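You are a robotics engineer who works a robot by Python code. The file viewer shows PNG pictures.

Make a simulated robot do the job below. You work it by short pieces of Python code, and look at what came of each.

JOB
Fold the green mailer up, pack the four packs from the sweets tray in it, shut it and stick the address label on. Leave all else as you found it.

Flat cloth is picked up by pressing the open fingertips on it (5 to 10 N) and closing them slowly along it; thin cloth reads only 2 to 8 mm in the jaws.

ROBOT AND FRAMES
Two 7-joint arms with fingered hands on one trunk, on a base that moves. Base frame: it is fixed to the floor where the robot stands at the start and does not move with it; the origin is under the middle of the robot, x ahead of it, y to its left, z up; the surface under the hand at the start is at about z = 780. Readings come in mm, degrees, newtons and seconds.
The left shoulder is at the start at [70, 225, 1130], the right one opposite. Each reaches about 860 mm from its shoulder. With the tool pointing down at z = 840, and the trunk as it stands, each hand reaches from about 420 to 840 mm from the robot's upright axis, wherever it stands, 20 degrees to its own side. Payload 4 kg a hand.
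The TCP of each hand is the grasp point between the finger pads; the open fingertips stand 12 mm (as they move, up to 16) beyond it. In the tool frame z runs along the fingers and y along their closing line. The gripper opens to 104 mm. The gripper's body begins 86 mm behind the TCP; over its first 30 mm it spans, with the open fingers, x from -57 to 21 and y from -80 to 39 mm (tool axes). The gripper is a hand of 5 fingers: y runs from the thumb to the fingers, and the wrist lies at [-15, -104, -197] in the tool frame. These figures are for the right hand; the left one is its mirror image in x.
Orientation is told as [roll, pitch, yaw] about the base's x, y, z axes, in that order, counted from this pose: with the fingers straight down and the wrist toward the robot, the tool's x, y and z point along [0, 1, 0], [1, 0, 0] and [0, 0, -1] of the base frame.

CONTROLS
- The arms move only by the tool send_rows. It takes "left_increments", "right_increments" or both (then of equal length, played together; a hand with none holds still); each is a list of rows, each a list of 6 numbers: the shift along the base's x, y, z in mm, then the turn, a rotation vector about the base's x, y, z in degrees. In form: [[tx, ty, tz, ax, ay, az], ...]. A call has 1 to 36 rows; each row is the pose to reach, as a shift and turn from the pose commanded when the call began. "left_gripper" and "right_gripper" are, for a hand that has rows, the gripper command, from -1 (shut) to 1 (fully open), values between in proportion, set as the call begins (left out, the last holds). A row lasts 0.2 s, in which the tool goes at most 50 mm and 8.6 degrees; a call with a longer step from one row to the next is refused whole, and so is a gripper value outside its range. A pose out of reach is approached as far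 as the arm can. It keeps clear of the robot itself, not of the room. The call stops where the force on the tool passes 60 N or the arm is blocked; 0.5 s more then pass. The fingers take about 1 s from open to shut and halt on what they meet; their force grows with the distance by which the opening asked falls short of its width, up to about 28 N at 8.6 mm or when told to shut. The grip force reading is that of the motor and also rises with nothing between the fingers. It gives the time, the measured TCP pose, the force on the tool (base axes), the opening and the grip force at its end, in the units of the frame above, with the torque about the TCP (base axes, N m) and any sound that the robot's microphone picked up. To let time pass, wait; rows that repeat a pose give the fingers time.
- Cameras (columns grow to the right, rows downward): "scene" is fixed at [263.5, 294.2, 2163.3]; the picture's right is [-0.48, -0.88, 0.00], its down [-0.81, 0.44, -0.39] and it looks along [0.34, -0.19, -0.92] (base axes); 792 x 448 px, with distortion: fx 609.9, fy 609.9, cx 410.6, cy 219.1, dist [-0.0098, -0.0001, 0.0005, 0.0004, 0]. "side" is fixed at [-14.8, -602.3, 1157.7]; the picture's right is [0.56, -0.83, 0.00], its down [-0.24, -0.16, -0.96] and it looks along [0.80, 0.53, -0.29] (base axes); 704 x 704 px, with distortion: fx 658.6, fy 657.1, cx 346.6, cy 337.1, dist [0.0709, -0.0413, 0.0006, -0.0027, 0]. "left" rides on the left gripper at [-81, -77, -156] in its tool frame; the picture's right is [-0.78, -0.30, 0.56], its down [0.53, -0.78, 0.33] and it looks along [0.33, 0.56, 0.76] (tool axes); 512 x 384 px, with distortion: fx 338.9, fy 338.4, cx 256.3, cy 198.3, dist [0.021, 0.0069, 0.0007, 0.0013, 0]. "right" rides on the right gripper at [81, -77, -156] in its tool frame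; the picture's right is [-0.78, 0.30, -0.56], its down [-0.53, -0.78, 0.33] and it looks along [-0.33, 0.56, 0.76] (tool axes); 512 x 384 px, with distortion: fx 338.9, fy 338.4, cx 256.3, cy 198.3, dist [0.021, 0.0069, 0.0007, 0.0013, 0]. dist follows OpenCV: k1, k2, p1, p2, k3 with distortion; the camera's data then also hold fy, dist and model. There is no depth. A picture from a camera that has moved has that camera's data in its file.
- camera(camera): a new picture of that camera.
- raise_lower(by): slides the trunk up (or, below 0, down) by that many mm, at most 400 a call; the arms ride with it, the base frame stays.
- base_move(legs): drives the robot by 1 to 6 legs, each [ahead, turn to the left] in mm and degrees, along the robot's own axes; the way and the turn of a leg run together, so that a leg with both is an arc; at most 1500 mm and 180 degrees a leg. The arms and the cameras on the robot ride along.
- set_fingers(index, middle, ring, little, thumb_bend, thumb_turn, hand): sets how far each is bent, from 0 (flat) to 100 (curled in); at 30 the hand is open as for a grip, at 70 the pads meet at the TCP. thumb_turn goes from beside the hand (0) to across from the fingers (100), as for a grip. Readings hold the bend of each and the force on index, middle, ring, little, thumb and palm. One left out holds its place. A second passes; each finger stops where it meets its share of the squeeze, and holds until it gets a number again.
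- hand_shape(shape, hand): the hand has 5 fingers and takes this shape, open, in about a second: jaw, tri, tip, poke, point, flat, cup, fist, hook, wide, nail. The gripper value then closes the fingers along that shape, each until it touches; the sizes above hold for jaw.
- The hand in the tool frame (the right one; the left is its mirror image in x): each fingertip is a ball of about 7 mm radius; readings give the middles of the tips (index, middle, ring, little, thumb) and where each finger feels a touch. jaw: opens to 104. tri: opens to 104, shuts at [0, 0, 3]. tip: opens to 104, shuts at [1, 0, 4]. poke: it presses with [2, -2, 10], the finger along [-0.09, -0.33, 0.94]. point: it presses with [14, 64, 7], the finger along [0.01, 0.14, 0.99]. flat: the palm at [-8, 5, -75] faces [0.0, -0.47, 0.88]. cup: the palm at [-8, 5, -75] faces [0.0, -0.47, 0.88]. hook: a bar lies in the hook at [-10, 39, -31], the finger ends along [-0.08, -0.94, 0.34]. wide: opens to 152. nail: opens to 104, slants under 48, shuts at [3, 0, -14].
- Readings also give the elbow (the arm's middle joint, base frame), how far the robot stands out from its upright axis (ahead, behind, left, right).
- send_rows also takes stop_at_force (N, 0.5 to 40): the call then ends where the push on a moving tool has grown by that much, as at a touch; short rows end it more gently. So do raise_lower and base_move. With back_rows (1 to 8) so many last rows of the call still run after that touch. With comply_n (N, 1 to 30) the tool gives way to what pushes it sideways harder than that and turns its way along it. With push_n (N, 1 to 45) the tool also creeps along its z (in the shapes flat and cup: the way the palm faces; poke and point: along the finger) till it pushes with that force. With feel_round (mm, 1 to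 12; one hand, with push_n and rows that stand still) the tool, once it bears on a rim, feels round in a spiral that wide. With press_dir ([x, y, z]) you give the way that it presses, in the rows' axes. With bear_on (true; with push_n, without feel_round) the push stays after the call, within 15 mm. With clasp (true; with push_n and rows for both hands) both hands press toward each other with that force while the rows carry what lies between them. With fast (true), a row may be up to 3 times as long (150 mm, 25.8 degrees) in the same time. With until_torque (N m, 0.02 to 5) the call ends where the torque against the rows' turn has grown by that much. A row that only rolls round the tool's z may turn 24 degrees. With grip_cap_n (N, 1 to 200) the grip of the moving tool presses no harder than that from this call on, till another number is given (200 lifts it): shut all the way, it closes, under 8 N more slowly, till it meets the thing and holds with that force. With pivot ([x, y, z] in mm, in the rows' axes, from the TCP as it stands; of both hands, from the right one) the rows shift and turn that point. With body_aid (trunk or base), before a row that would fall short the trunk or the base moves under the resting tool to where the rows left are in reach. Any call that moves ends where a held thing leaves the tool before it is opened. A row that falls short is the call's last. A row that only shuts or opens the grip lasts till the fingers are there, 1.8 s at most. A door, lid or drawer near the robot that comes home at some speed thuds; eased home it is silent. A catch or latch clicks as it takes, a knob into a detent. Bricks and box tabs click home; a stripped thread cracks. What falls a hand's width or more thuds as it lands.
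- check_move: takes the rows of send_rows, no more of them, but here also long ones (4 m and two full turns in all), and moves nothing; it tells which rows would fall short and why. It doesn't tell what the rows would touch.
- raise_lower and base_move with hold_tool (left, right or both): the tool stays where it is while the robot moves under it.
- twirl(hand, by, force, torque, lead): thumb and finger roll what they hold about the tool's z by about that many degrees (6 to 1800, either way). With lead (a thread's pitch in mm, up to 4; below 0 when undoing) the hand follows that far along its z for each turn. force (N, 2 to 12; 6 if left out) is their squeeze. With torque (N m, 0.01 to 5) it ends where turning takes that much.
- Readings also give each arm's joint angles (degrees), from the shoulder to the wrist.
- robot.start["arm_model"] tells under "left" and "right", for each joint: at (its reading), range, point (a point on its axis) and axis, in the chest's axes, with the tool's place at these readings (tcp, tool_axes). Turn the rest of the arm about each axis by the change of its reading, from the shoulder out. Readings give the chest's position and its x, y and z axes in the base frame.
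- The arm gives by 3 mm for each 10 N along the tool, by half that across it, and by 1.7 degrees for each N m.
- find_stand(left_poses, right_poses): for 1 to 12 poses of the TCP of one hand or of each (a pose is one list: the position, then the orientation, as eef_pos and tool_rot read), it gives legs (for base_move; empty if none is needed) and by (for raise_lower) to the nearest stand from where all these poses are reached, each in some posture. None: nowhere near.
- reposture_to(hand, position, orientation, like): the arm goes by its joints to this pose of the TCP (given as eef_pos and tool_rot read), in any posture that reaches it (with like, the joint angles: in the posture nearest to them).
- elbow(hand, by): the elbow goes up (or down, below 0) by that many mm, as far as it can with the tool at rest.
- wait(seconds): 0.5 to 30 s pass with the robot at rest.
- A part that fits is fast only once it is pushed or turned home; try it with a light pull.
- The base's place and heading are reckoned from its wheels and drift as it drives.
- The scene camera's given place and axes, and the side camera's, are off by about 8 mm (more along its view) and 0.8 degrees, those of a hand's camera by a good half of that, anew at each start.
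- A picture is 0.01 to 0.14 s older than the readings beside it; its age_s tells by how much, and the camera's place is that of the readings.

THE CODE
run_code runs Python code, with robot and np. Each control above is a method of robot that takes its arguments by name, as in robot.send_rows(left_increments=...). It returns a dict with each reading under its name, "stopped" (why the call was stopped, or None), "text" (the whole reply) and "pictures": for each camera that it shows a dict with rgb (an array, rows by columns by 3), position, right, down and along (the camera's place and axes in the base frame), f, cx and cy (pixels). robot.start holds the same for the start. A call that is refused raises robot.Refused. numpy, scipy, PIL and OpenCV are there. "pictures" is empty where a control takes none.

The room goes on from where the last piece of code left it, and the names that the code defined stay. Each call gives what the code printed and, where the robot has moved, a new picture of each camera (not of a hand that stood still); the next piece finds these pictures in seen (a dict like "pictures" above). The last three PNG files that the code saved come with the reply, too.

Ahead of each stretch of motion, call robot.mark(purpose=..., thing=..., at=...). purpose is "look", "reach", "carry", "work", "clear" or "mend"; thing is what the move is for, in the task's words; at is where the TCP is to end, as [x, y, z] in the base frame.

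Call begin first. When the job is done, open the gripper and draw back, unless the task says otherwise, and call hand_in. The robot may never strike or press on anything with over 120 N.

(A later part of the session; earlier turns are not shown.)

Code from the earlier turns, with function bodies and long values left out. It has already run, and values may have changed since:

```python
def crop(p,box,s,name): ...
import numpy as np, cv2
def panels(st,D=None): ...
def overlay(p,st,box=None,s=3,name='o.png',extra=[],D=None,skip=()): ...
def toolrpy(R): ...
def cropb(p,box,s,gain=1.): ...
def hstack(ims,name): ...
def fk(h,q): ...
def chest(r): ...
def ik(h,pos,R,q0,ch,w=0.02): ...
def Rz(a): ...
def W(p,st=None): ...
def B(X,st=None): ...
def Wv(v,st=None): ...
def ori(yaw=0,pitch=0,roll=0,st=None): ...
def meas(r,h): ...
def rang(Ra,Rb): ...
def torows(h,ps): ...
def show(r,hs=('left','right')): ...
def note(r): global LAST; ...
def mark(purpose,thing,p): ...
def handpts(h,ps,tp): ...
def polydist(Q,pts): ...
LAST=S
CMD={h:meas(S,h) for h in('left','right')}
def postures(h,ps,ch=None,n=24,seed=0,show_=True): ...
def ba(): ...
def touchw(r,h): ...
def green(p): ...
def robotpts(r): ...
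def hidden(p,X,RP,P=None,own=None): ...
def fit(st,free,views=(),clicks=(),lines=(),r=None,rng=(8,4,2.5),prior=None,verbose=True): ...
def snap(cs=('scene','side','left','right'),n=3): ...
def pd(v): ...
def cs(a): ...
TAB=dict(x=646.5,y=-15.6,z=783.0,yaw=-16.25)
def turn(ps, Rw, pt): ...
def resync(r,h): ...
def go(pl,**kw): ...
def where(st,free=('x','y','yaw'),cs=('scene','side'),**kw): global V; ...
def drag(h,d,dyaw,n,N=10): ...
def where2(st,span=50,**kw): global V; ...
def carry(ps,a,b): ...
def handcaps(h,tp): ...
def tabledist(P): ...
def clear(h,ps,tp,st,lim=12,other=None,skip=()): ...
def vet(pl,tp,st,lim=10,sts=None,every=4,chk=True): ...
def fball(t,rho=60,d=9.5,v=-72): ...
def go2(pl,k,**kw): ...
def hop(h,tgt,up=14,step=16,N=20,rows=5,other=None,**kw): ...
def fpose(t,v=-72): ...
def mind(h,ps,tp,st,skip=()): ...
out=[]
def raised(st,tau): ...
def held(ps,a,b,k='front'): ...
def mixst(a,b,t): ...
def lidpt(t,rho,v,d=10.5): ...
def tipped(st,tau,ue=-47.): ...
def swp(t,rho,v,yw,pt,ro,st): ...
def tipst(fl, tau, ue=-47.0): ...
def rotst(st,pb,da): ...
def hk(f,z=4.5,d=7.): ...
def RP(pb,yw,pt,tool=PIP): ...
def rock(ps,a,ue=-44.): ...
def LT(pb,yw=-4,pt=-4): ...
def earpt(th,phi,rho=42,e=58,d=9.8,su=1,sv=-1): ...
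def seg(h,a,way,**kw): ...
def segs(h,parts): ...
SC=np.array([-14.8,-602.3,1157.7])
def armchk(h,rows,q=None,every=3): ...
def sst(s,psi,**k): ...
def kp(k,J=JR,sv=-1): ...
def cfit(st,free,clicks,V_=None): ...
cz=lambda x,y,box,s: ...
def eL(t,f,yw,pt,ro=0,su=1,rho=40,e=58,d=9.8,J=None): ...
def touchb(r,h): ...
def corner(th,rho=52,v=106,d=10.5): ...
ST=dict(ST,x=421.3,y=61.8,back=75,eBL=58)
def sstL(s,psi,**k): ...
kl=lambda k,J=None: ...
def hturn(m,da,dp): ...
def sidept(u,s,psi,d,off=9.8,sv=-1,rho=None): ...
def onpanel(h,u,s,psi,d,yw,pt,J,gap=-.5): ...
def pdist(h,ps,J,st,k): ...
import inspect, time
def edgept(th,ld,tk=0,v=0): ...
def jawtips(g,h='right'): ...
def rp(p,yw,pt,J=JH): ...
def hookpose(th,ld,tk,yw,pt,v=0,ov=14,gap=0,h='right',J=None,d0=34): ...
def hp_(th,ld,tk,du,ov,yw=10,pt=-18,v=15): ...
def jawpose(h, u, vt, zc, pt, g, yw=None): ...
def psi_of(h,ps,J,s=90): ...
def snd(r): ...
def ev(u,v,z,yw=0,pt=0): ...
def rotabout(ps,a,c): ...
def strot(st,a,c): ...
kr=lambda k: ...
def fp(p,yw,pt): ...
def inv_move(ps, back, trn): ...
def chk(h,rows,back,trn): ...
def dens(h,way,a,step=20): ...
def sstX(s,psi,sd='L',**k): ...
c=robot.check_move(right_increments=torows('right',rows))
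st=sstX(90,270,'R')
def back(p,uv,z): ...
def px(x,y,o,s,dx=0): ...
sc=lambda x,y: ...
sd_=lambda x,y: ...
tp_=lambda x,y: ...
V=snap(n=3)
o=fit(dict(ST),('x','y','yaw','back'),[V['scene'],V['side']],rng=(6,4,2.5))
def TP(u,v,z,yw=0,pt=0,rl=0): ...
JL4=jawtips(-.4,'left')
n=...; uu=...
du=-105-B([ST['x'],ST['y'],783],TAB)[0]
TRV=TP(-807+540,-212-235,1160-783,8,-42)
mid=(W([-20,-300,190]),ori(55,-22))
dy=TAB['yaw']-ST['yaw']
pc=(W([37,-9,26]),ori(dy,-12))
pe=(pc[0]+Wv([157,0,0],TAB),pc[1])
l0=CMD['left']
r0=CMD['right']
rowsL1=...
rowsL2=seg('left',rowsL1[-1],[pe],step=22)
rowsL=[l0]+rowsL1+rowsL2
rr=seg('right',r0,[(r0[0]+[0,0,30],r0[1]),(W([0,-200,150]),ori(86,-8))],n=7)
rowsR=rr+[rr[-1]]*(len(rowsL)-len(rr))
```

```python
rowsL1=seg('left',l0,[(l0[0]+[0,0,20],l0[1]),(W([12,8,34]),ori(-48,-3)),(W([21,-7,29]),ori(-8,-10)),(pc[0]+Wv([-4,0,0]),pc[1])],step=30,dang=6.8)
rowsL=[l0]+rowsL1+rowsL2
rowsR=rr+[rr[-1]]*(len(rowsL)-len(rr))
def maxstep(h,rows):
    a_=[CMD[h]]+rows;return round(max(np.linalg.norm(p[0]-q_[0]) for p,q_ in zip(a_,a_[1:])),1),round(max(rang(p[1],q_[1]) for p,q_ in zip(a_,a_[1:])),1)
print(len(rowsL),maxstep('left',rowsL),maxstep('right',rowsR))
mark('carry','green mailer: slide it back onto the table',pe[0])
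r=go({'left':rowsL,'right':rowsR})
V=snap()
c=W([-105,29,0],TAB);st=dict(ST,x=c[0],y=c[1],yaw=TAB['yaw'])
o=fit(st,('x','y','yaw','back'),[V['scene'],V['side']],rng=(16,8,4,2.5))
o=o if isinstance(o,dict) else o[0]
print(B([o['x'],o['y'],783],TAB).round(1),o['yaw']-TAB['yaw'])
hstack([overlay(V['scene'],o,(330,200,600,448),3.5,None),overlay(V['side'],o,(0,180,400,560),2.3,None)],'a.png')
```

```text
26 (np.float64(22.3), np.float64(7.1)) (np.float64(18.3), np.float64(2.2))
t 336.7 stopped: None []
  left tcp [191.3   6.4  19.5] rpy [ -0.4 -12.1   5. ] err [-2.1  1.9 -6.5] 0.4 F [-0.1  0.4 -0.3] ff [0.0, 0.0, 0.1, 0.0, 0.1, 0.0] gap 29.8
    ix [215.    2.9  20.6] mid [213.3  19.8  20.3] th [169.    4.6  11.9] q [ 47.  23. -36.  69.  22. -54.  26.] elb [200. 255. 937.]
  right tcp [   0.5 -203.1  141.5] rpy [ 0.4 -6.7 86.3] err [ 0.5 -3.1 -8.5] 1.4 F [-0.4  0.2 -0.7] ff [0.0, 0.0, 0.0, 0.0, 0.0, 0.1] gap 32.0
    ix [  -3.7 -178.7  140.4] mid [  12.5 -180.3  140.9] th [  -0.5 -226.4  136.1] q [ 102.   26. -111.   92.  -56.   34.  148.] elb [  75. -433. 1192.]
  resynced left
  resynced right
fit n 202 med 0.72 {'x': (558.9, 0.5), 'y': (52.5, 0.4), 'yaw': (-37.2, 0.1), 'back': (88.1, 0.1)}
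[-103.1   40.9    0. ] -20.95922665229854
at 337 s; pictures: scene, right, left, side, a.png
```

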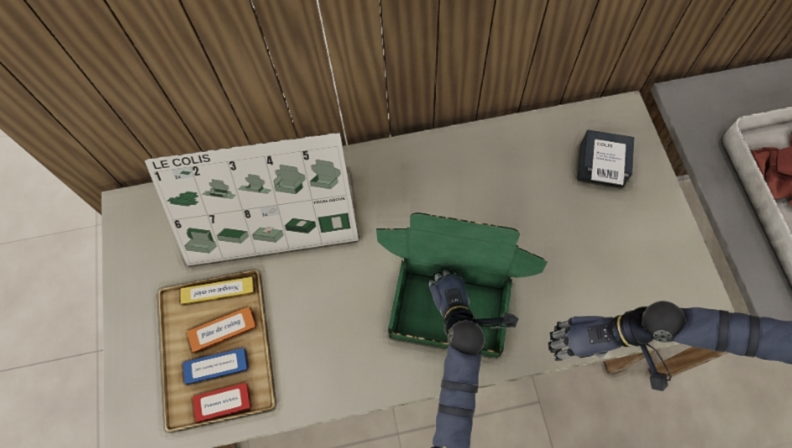

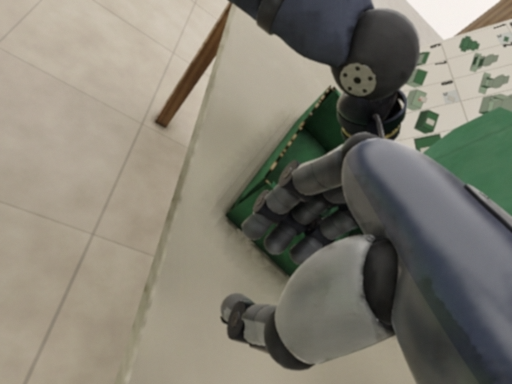

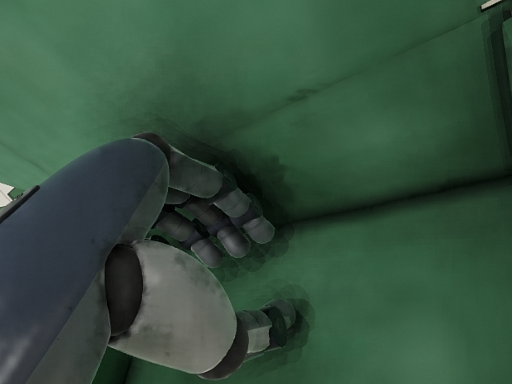

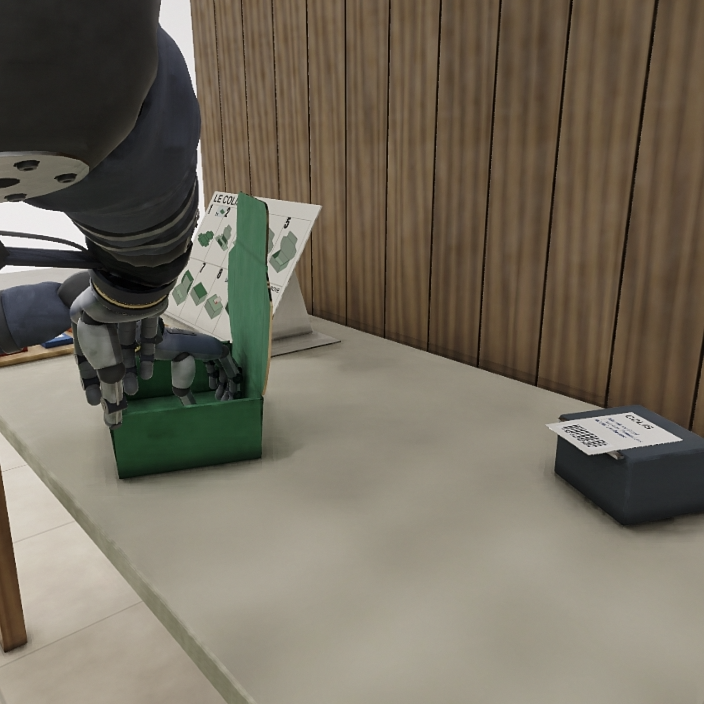

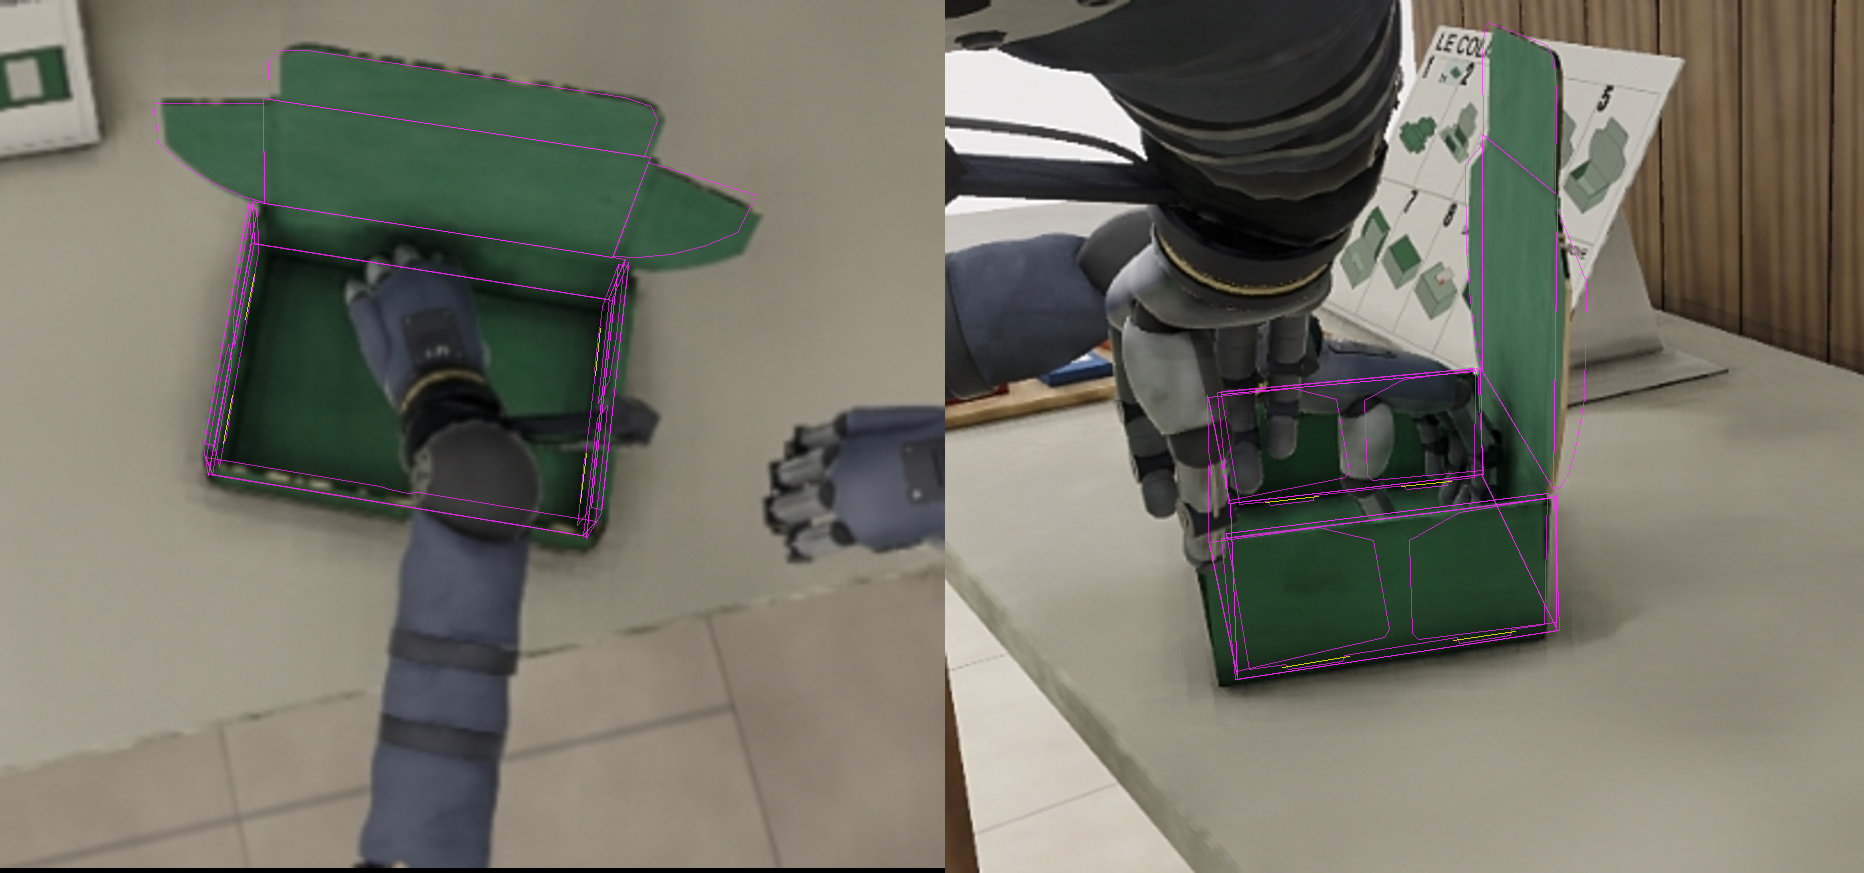

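```python
o=fit(dict(o,x=o['x']-8,y=o['y']-2),('x','y','yaw','back'),[V['scene'],V['side']],rng=(8,5,3,2.5));o=o if isinstance(o,dict) else o[0]
o2=fit(dict(o),('x','y','yaw'),[V['left'],V['right']],rng=(6,4,2.5))
print(B([o['x'],o['y'],783],TAB).round(1),o['yaw']-TAB['yaw'])
hstack([overlay(V['scene'],o,(330,200,600,448),3.5,None),overlay(V['side'],o,(0,180,400,560),2.3,None)],'a.png')
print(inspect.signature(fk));ch=chest(LAST);out=fk('right',np.array(LAST['right_joint angles']),ch);print(out)
```

```text
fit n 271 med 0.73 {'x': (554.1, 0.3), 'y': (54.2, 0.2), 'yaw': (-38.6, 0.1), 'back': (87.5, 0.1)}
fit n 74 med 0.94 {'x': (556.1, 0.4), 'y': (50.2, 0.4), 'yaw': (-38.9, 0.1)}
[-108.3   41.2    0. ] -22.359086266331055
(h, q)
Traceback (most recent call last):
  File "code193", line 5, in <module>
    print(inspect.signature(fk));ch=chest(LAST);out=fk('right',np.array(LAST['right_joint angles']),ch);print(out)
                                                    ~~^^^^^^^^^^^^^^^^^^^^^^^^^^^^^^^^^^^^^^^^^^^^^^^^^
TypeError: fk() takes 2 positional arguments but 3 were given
at 337 s; pictures: a.png
```

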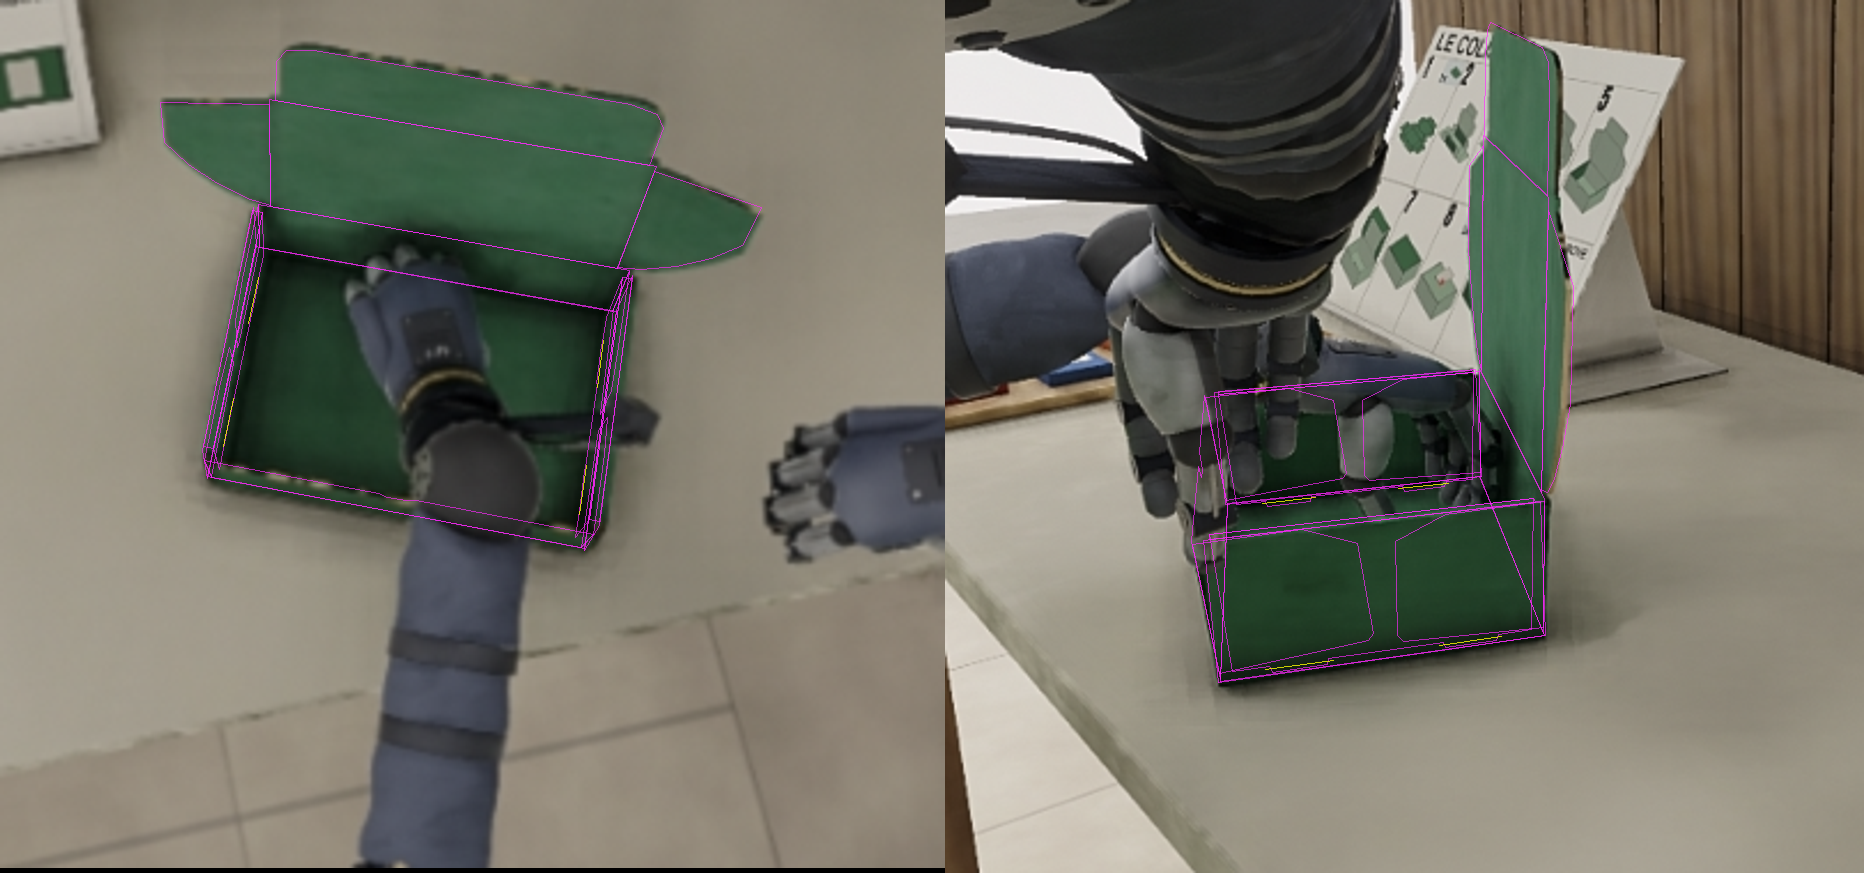

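```python
ST.update(x=554.5,y=53,yaw=-38.7,back=87.5)
ch=chest(LAST);print(ch)
out=fk('right',np.array(LAST['right_joint angles'],float));print([np.round(x,2) for x in out])
q,e,ea,pts=ik('right',*meas(LAST,'right'),np.array(LAST['right_joint angles'],float),ch);print(np.round(pts),LAST['right_elbow'],LAST['right_eef_pos'])
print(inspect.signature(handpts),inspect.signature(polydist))
```

```text
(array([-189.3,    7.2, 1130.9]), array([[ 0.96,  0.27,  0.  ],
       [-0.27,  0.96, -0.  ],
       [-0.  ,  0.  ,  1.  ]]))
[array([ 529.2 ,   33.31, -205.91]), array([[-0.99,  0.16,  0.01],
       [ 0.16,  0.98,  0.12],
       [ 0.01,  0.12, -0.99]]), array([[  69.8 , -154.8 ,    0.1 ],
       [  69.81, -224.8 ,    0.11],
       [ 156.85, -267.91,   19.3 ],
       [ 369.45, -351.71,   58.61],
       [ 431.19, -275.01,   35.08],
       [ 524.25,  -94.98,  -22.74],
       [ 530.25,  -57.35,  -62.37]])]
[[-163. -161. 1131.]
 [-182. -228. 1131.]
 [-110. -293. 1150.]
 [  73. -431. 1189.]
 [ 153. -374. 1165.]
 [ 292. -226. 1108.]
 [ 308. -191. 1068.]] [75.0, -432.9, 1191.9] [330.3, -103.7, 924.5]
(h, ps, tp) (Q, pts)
at 337 s; pictures: none, as the robot has not moved
```

```python
def armpts(h,q,cpos,cR,J):
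    p,R_,P=fk(h,np.array(q,float));P=P@cR.T+cpos;p=cR@p+cpos;R_=cR@R_
    out=[];rad=[];nm=[]
    for a_,b_,r_,n_ in ((P[1],P[3],62,'upper'),(P[3],P[5],52,'fore'),(P[5],p+R_@[0,-30,-110],46,'wrist')):
        for t in np.linspace(0,1,9): out.append(a_+(b_-a_)*t);rad.append(r_);nm.append(n_)
    out.append(p+R_@[81 if h=='right' else -81,-77,-156]);rad.append(28);nm.append('cam')
    H,hr,hn=handpts(h,(p,R_),J)
    return np.vstack([out,H]),np.r_[rad,hr],nm+list(hn),(p,R_)
def boxd(Q,lo,hi): return np.linalg.norm(np.maximum(np.maximum(lo-Q,Q-hi),0),axis=1)
OB={'tray':((-255,455,-5),(82,702,40)),'card':((105,205,-5),(390,650,330)),'disp':((95,-525,-5),(270,-355,80)),'table':((-285,-640,-45),(390,830,-2.5))}
def obst(P,rad,nm,st):
    res={}
    Q=np.array([B(p,TAB) for p in P])
    for k,(lo,hi) in OB.items(): d=boxd(Q,np.array(lo),np.array(hi))-rad;i=d.argmin();res[k]=(d[i],nm[i])
    d=np.linalg.norm(P-SC,axis=1)-rad-40;i=d.argmin();res['sidecam']=(d[i],nm[i])
    best=(1e9,'')
    for k,(M,pts_,fl) in panels(st).items():
        d=polydist((P-M[:3,3])@M[:3,:3],pts_)-rad;i=d.argmin()
        if d[i]<best[0]: best=(d[i],nm[i]+'-'+k)
    res['box']=best;return res
def basepath(x,y,hd,legs):
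    out=[(x,y,hd)]
    for a_,t_ in legs:
        n=int(max(abs(a_)/25,abs(t_)/4))+1
        for i in range(n):
            x+=a_/n*np.cos(np.radians(hd+t_/n/2));y+=a_/n*np.sin(np.radians(hd+t_/n/2));hd+=t_/n;out.append((x,y,hd))
    return out
def sweep(h,q,path,J,zc=1130):
    best={}
    for x,y,hd in path:
        P,rad,nm,_=armpts(h,q,np.array([x,y,zc]),Rz(hd),J)
        for k,v in obst(P,rad,nm,ST).items():
            if k not in best or v[0]<best[k][0]: best[k]=(round(v[0]),v[1],round(hd-TAB['yaw']))
    return best
x0,y0,h0=LAST['robot x, y, heading']
from scipy.optimize import least_squares
def legs_to(u,v,hd,a1=90,a2=60):
    T=W([u,v,0],TAB)
    f=lambda z:np.array(basepath(x0,y0,h0,[[a1,z[0]],[z[1],0],[a2,hd+TAB['yaw']-h0-z[0]]])[-1][:2])-T[:2]
    z=least_squares(f,[55,300],diff_step=1e-3).x;return [[a1,round(z[0],1)],[round(z[1]),0],[a2,round(hd+TAB['yaw']-h0-z[0],1)]]
legs=legs_to(-575,120,-14);path=basepath(x0,y0,h0,legs);print(legs,B([*path[-1][:2],783],TAB).round(),max(B([*p[:2],783],TAB)[0] for p in path))
ch=chest(LAST)
TRV=TP(-807+540,-212-215,1175-783,5,-50)
for q0 in ([45,5,10,129,35,-90,0],[45,15,5,129,35,-85,5]):
    q,e,ea,pts=ik('right',*TRV,np.array(q0,float),ch);print(q.round(),round(e,1),np.round(pts[3]));print(sweep('right',q,path,jawtips(-.4)))
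    qR=q if q0[1]==15 else None
TLV=TP(-807+430,-212+370,160,0,-15)
l0=CMD['left'];rowsL=seg('left',l0,[(l0[0]+Wv([-14,0,25]),l0[1]),(l0[0]+Wv([-45,10,105]),l0[1]),TLV],step=38)
qL=armchk('left',rowsL,None,4);print([clear('left',p,JL4,ST,lim=10) for p in rowsL]);print(sweep('left',qL,path,JL4))
qa=np.array(LAST['right_joint angles'],float)
for t in np.linspace(0,1,9):
    P,rad,nm,ps=armpts('right',qa+(qR-qa)*t,*ch,jawtips(-.4));ob=obst(P,rad,nm,ST);print(B(ps[0],TAB).round(),{k:(round(v[0]),v[1]) for k,v in ob.items() if v[0]<150})
```

```text
[[90, np.float64(65.8)], [283, 0], [60, np.float64(-80.7)]] [-575.  120.    0.] -574.7696144634001
[ 44.   8.   3. 138.  12. -95.   4.] 0.0 [  40. -338.  912.]
{'tray': (138, 'upper', 67), 'card': (128, 'ring', 32), 'disp': (360, 'upper', 5), 'table': (68, 'upper', 67), 'sidecam': (192, 'fore', 1), 'box': (-13, 'upper-tR', 17)}
[ 44.  15.  -0. 138.  15. -93.  12.] 0.0 [  23. -375.  917.]
{'tray': (161, 'upper', 67), 'card': (128, 'ring', 32), 'disp': (340, 'upper', 9), 'table': (74, 'upper', -3), 'sidecam': (179, 'fore', 1), 'box': (-7, 'upper-tR', 21)}
l 0 [ 47.  24. -36.  73.  23. -58.  26.] e 0.0 0.0 elb [197. 265. 934.] cam 920 lim 47
l 4 [ 47.  35. -30.  93.  30. -73.  27.] e 0.0 0.0 elb [192. 323. 955.] cam 970 lim 42
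l 8 [ 23.  57. -12. 123.  41. -75.  35.] e 0.0 0.0 elb [ 98. 447. 971.] cam 1072 lim 21
l 12 [-14.  55.  27. 138.  49. -75.  26.] e 0.0 0.0 elb [-13. 479. 951.] cam 1101 lim 6
[[], [], [], [], [], [], [], [], [], [], [], [], []]
{'tray': (102, 'th', 9), 'card': (117, 'ringP', -14), 'disp': (672, 'ixP', 1), 'table': (145, 'th', -14), 'sidecam': (708, 'upper', 1), 'box': (187, 'ixP-wL', -14)}
[-280. -171.  142.] {'table': (131, 'th'), 'sidecam': (94, 'upper'), 'box': (118, 'ring-sR')}
[-315.  -65.  234.] {'sidecam': (101, 'upper')}
[-332.  -20.  350.] {'sidecam': (112, 'upper')}
[-324.  -37.  457.] {'sidecam': (126, 'upper')}
[-297.  -99.  528.] {'sidecam': (142, 'upper')}
[-264. -186.  549.] {}
[-241. -276.  524.] {}
[-241. -359.  467.] {}
[-267. -427.  392.] {}
at 337 s; pictures: none, as the robot has not moved
```

```python
for T_ in (TP(-807+560,-212-225,1250-783,5,-50),TP(-807+580,-212-225,1230-783,5,-42)):
  for q0 in ([60,15,0,125,20,-90,10],[60,30,-15,125,25,-85,25]):
    q,e,ea,pts=ik('right',*T_,np.array(q0,float),ch);print(q.round(),round(e,1),np.round(pts[3]));print(sweep('right',q,path,jawtips(-.4)))
TLV=TP(-807+470,-212+360,160,0,-15)
rowsL=seg('left',l0,[(l0[0]+Wv([-14,0,25]),l0[1]),(l0[0]+Wv([-45,10,105]),l0[1]),TLV],step=38)
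qL=armchk('left',rowsL,None,4);print(maxstep('left',rowsL));print(sweep('left',qL,path,JL4))
```

```text
[ 60.  16.  -1. 127.  18. -98.  11.] 0.0 [  68. -394.  991.]
{'tray': (170, 'upper', 67), 'card': (162, 'th', 28), 'disp': (318, 'upper', 5), 'table': (148, 'upper', -10), 'sidecam': (158, 'fore', 1), 'box': (38, 'upper-wR', 17)}
[ 62.  32. -11. 127.  27. -91.  27.] 0.0 [  20. -464. 1017.]
{'tray': (229, 'upper', 67), 'card': (157, 'upper', 59), 'disp': (296, 'upper', 17), 'table': (174, 'upper', -3), 'sidecam': (99, 'fore', 1), 'box': (6, 'upper-wR', 28)}
[  62.   16.   -3.  121.   19. -102.   11.] 0.0 [  73. -394. 1001.]
{'tray': (174, 'upper', 67), 'card': (138, 'th', 28), 'disp': (318, 'upper', 5), 'table': (158, 'upper', -10), 'sidecam': (159, 'fore', 1), 'box': (35, 'upper-wR', 17)}
[ 65.  31. -14. 121.  30. -95.  26.] 0.0 [  29. -461. 1027.]
{'tray': (229, 'upper', 67), 'card': (138, 'th', 28), 'disp': (299, 'upper', 13), 'table': (183, 'upper', 28), 'sidecam': (97, 'upper', 1), 'box': (6, 'upper-tuck', 28)}
l 0 [ 47.  25. -36.  73.  23. -58.  26.] e 0.0 0.0 elb [197. 266. 934.] cam 921 lim 48
l 4 [ 45.  37. -29.  97.  31. -74.  27.] e 0.0 0.0 elb [185. 337. 955.] cam 982 lim 41
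l 8 [ 17.  60.  -7. 126.  43. -73.  35.] e 0.0 0.0 elb [ 80. 463. 979.] cam 1084 lim 18
l 10 [ -2.  61.  12. 133.  46. -72.  32.] e 0.0 0.0 elb [ 29. 483. 977.] cam 1102 lim 11
(np.float64(42.1), np.float64(0.7))
{'tray': (102, 'th', 13), 'card': (81, 'ringP', -14), 'disp': (639, 'ixP', 1), 'table': (145, 'th', -14), 'sidecam': (708, 'upper', 1), 'box': (155, 'ixP-wL', -14)}
at 337 s; pictures: none, as the robot has not moved
```

```python
TLV=TP(-807+460,-212+360,165,0,-15)
rowsL=seg('left',l0,[(l0[0]+Wv([-14,0,25]),l0[1]),(l0[0]+Wv([-45,10,105]),l0[1]),TLV],step=38)
mark('clear','green mailer',TLV[0])
r=go({'left':rowsL})
TRV=TP(-807+560,-212-215,1250-783,5,-50)
q,e,ea,pts=ik('right',*TRV,np.array([60,7,3,127,12,-100,3.]),chest(LAST));print(q.round(),e)
print(toolrpy(TRV[1]))
mark('clear','green mailer',TRV[0])
r=robot.reposture_to(hand='right',position=[float(x) for x in TRV[0]],orientation=[float(x) for x in toolrpy(TRV[1])],like=[float(x) for x in q]);note(r);resync(r,'right');resync(r,'left');show(r)
legs=legs_to(-585,120,-14);path=basepath(x0,y0,h0,legs);print(legs)
zc=r['chest position'][2]
print(sweep('right',r['right_joint angles'],path,jawtips(-.4),zc));print(sweep('left',r['left_joint angles'],path,JL4,zc))
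```

```text
t 339.6 stopped: None []
  left tcp [-262.3    9.4  164.4] rpy [ -0.  -14.9  22.1] err [ 0.3  1.1 -0.6] 0.4 F [ 0.3  0.7 -0.2] ff [0.0, 0.1, 0.0, 0.1, 0.0, 0.1] gap 29.8
    ix [-238.7   13.   166.6] mid [-245.3   28.6  166.4] th [-282.7    1.2  155.7] q [-11.  69.  18. 134.  48. -66.  38.] elb [  18.  504. 1016.]
[  60.    7.    2.  127.   12. -101.    3.] 0.0001238153330149027
[  0.   -50.   -11.25]
t 342.5 stopped: None []
  left tcp [-262.1    9.7  164.1] rpy [  0.  -14.6  22.1] err [0. 0. 0.] 0.0 F [ 0.2  0.5 -0.7] ff [0.0, 0.1, 0.0, 0.0, 0.0, 0.1] gap 29.8
    ix [-238.5   13.3  166.2] mid [-245.1   28.9  166. ] th [-282.6    1.4  155.6] q [-11.  69.  18. 134.  49. -66.  38.] elb [  19.  505. 1017.]
  right tcp [  49.7 -485.8  466.6] rpy [  0.4 -49.9  27.3] err [0. 0. 0.] 0.0 F [ 0.4  0.  -0.4] ff [0.0, 0.0, 0.0, 0.0, 0.0, 0.1] gap 31.9
    ix [  63.4 -472.3  482.3] mid [  70.2 -487.1  482.2] th [  38.2 -492.4  446.7] q [ 92.  61. -55. 127.  38. -72.  60.] elb [ -88. -546. 1146.]
[[90, np.float64(67.4)], [278, 0], [60, np.float64(-82.2)]]
{'tray': (395, 'upper', 68), 'card': (134, 'upper', 68), 'disp': (344, 'upper', 29), 'table': (292, 'upper', 64), 'sidecam': (-30, 'upper', 5), 'box': (10, 'upper-tuck', 45)}
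{'tray': (107, 'th', -2), 'card': (101, 'ringP', -14), 'disp': (647, 'ixP', 1), 'table': (149, 'th', 17), 'sidecam': (708, 'upper', 1), 'box': (167, 'ixP-wL', -14)}
at 343 s; pictures: scene, right, left, side
```

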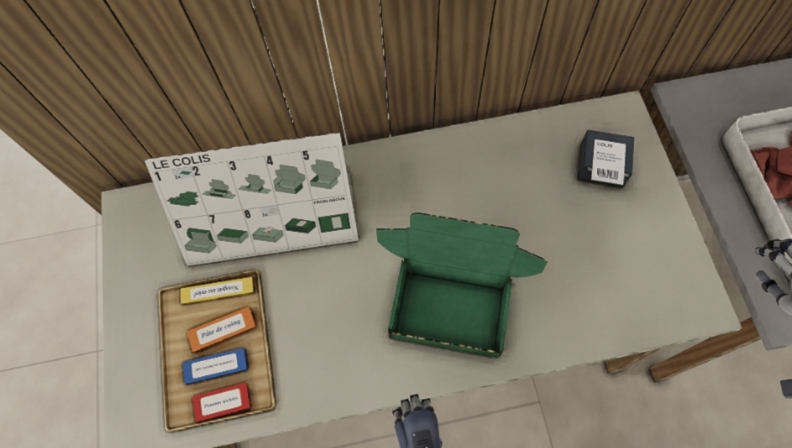

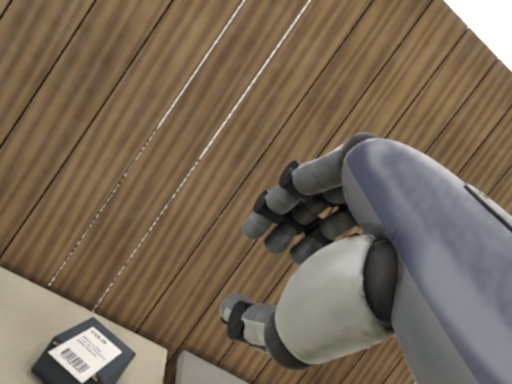

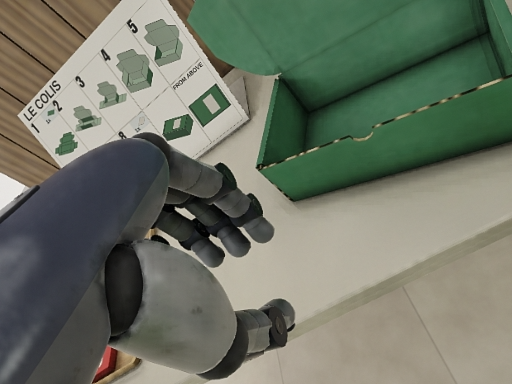

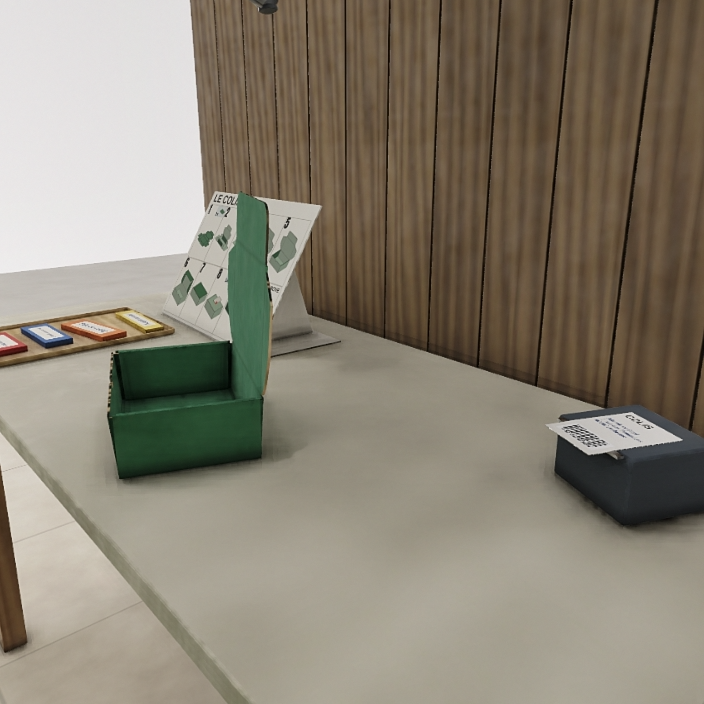

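```python
r=robot.elbow(hand='right',by=-165);note(r);show(r,('right',));resync(r,'right');resync(r,'left')
zc=r['chest position'][2]
print(sweep('right',r['right_joint angles'],path,jawtips(-.4),zc))
V=snap(('scene','side'),n=8)
hstack([cropb(V['side'],(0,295,185,375),10)],'a.png')
```

```text
t 344.6 stopped: None []
  right tcp [  50.2 -486.   466.6] rpy [ -0.3 -50.   27.8] err [ 0.5 -0.3  0. ] 0.5 F [-0.2 -0.1  0.5] ff [0.0, 0.0, 0.0, 0.1, 0.0, 0.0] gap 31.9
    ix [  63.8 -472.5  482.3] mid [  70.6 -487.3  482.4] th [  38.7 -492.8  446.7] q [ 61.  17.  -4. 127.  18. -98.  14.] elb [  70. -399.  994.]
{'tray': (164, 'upper', 68), 'card': (172, 'th', 29), 'disp': (324, 'upper', 6), 'table': (150, 'upper', 37), 'sidecam': (161, 'fore', 1), 'box': (45, 'upper-wR', 17)}
at 345 s; pictures: scene, side, a.png
```

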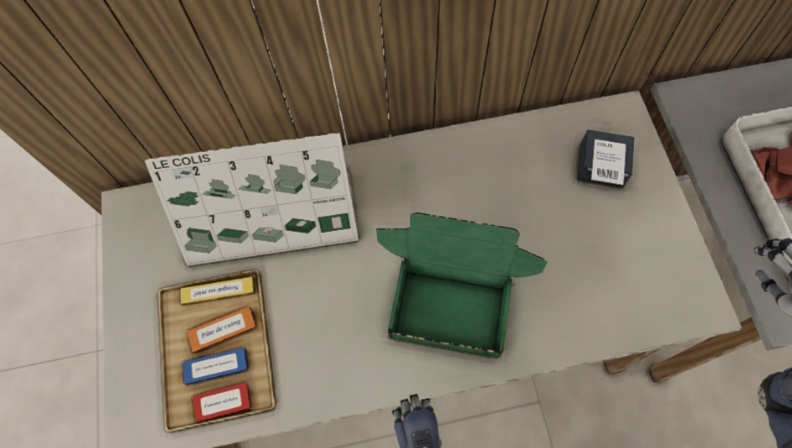

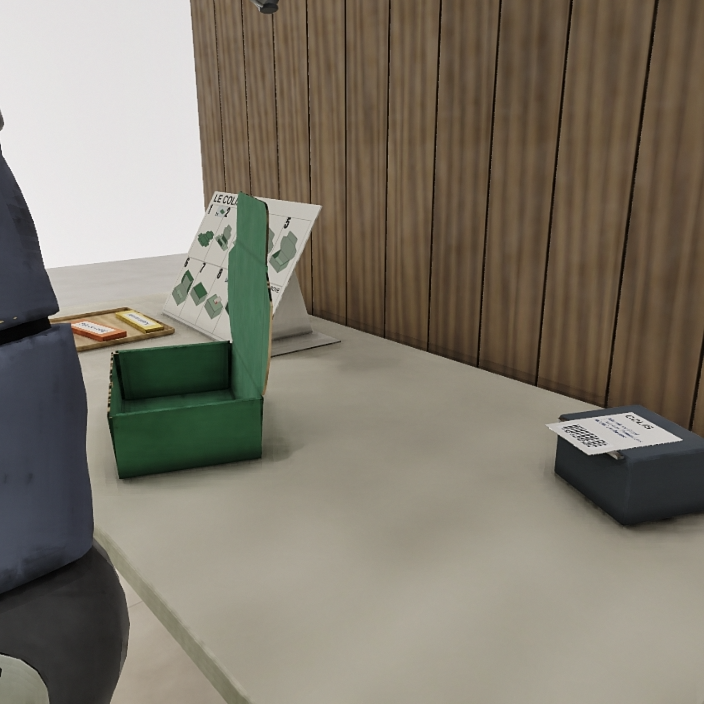

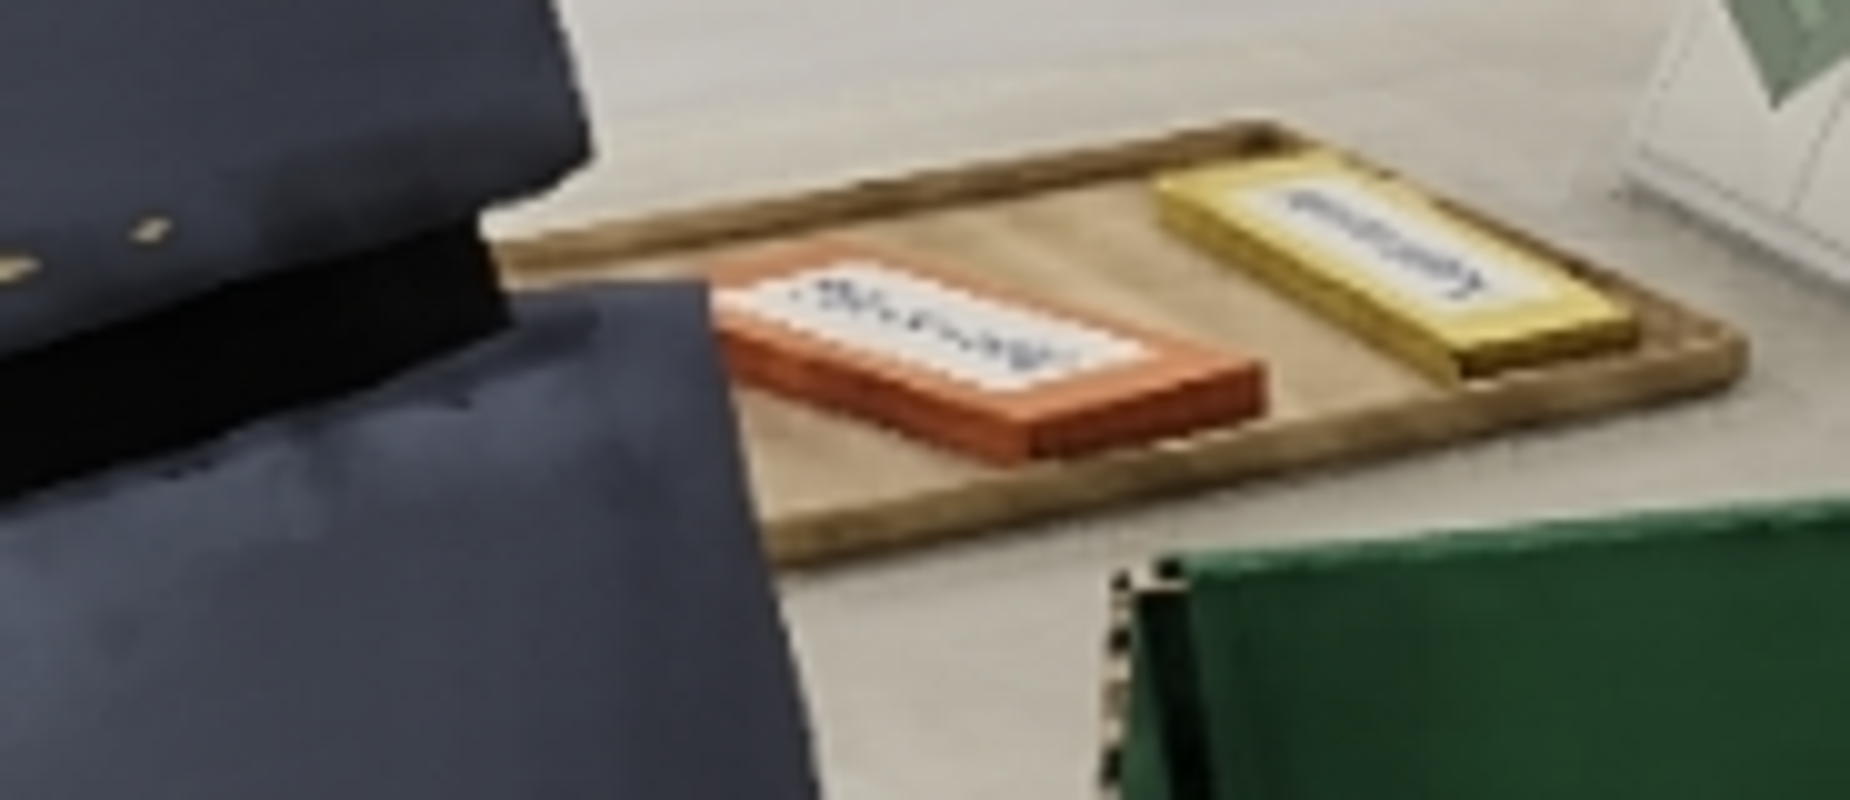

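```python
SIDE0=V['side'];SCENE0=V['scene']
legs=[[float(a_),float(t_)] for a_,t_ in legs]
T_=W([-80,380,165],TAB)
mark('reach','sweets tray: first pack',T_)
r=robot.base_move(legs=legs);note(r);resync(r,'left');resync(r,'right');show(r)
print(r['robot x, y, heading'],B([*r['robot x, y, heading'][:2],783],TAB).round(),r['robot x, y, heading'][2]-TAB['yaw'],B(meas(r,'left')[0],TAB).round())
V=snap(n=4)
o=fit(dict(ST),('x','y','yaw','back'),[V['scene'],V['side']],rng=(6,4,2.5))
hstack([overlay(V['left'],ST,None,1.8,None),overlay(V['right'],ST,None,1.8,None)],'a.png')
```

```text
t 353.0 stopped: None []
  left tcp [-60.7 299.7 163.6] rpy [  0.1 -14.8   6.7] err [0. 0. 0.] 0.0 F [-0.5 -0.2 -0.1] ff [0.1, 0.0, 0.0, 0.0, 0.0, 0.0] gap 29.8
    ix [-37.1 297.  165.8] mid [-39.3 313.7 165.6] th [-82.6 297.3 155. ] q [-11.  69.  18. 134.  49. -66.  38.] elb [ 446.  684. 1018.]
  right tcp [ 109.3 -259.8  467.4] rpy [ -0.3 -49.9  12.4] err [0. 0. 0.] 0.0 F [ 1.  -0.5 -0.1] ff [0.1, 0.0, 0.0, 0.0, 0.0, 0.0] gap 31.9
    ix [ 126.  -250.3  483.1] mid [ 128.7 -266.4  483.1] th [  96.4 -263.2  447.5] q [ 61.  17.  -4. 127.  18. -98.  14.] elb [ 254. -199.  993.]
[113.8, 258.0, -30.8] [-588.  114.    0.] -14.55 [-49. 340. 164.]
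fit n 325 med 0.85 {'x': (553.1, 0.3), 'y': (54.3, 0.3), 'yaw': (-38.9, 0.1), 'back': (87.3, 0.1)}
at 353 s; pictures: scene, right, left, side, a.png
```

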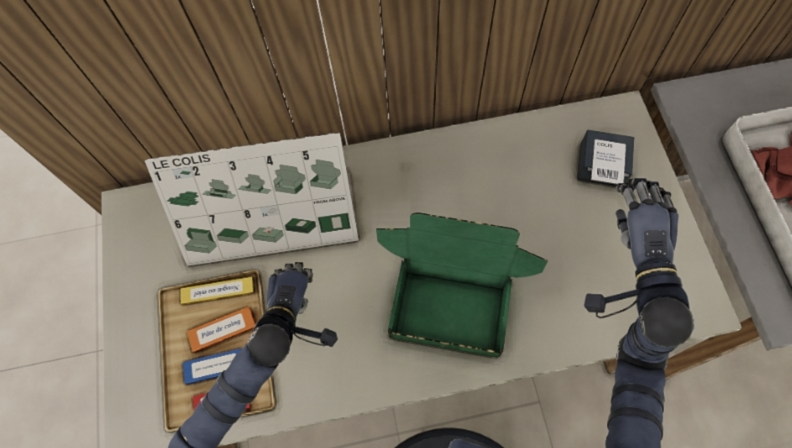

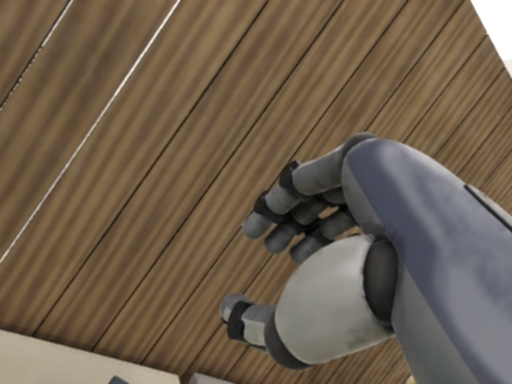

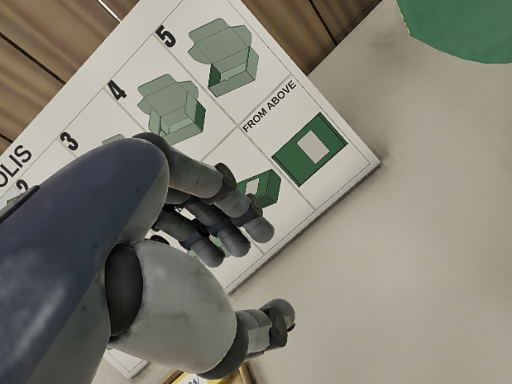

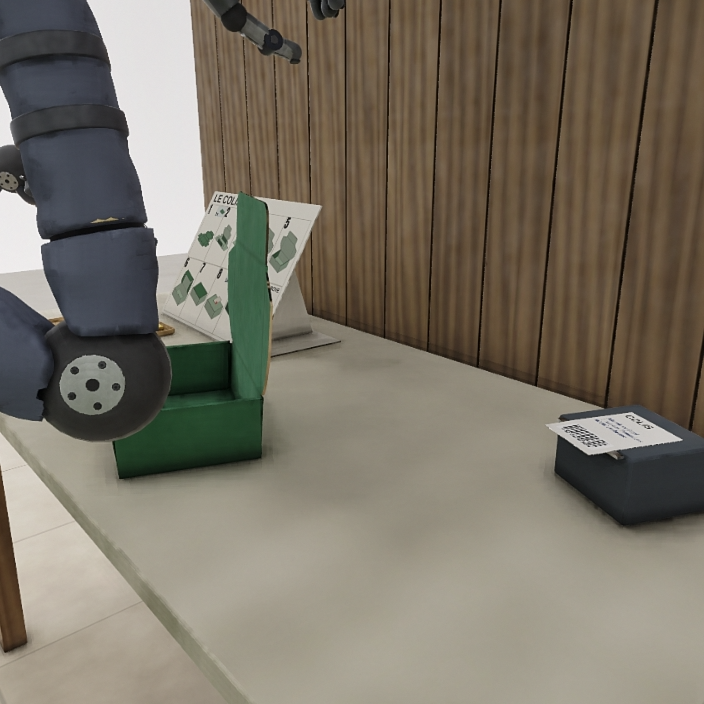

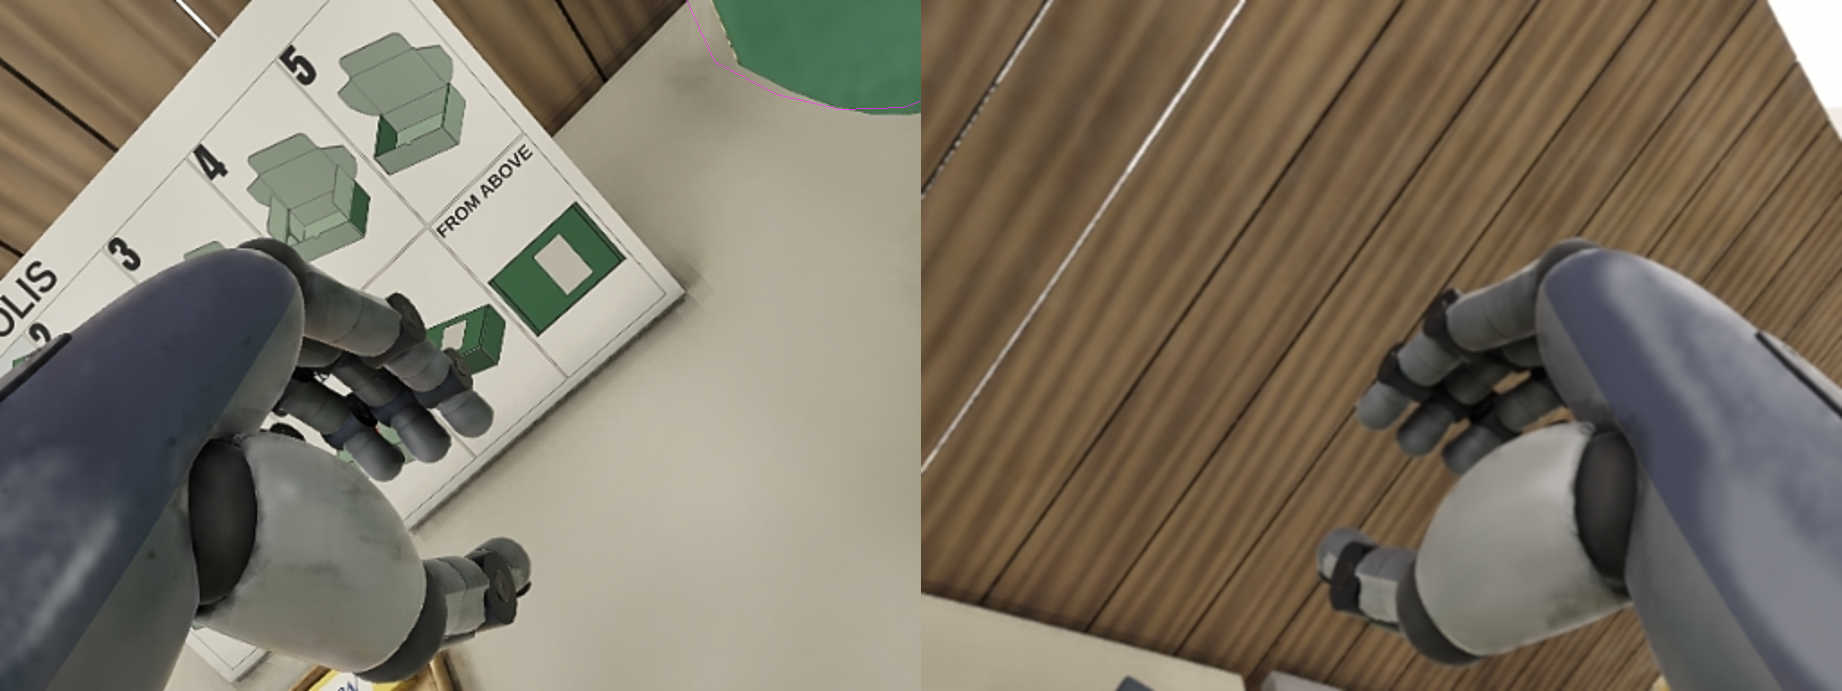

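```python
def handmarks(r,h):
    p,R_=meas(r,h);T=[p+R_@np.array(t) for t in r[h+'_fingertips']];T.append(p+R_@[81 if h=='right' else -81,-77,-156]);T.append(np.array(r[h+'_elbow']));return T
ex=handmarks(LAST,'left')+handmarks(LAST,'right')
hstack([overlay(V['scene'],None,(240,250,350,370),8,None,extra=ex),overlay(V['scene'],None,(575,165,700,340),6,None,extra=ex)],'a.png')
hstack([overlay(V['side'],None,(180,0,360,90),6,None,extra=ex),overlay(V['side'],None,(20,310,180,450),5,None,extra=ex)],'b.png')
crop(V['left'],(260,100,360,200),9,'c.png');CARD2=V['left']
```

```text
at 353 s; pictures: a.png, b.png, c.png
```

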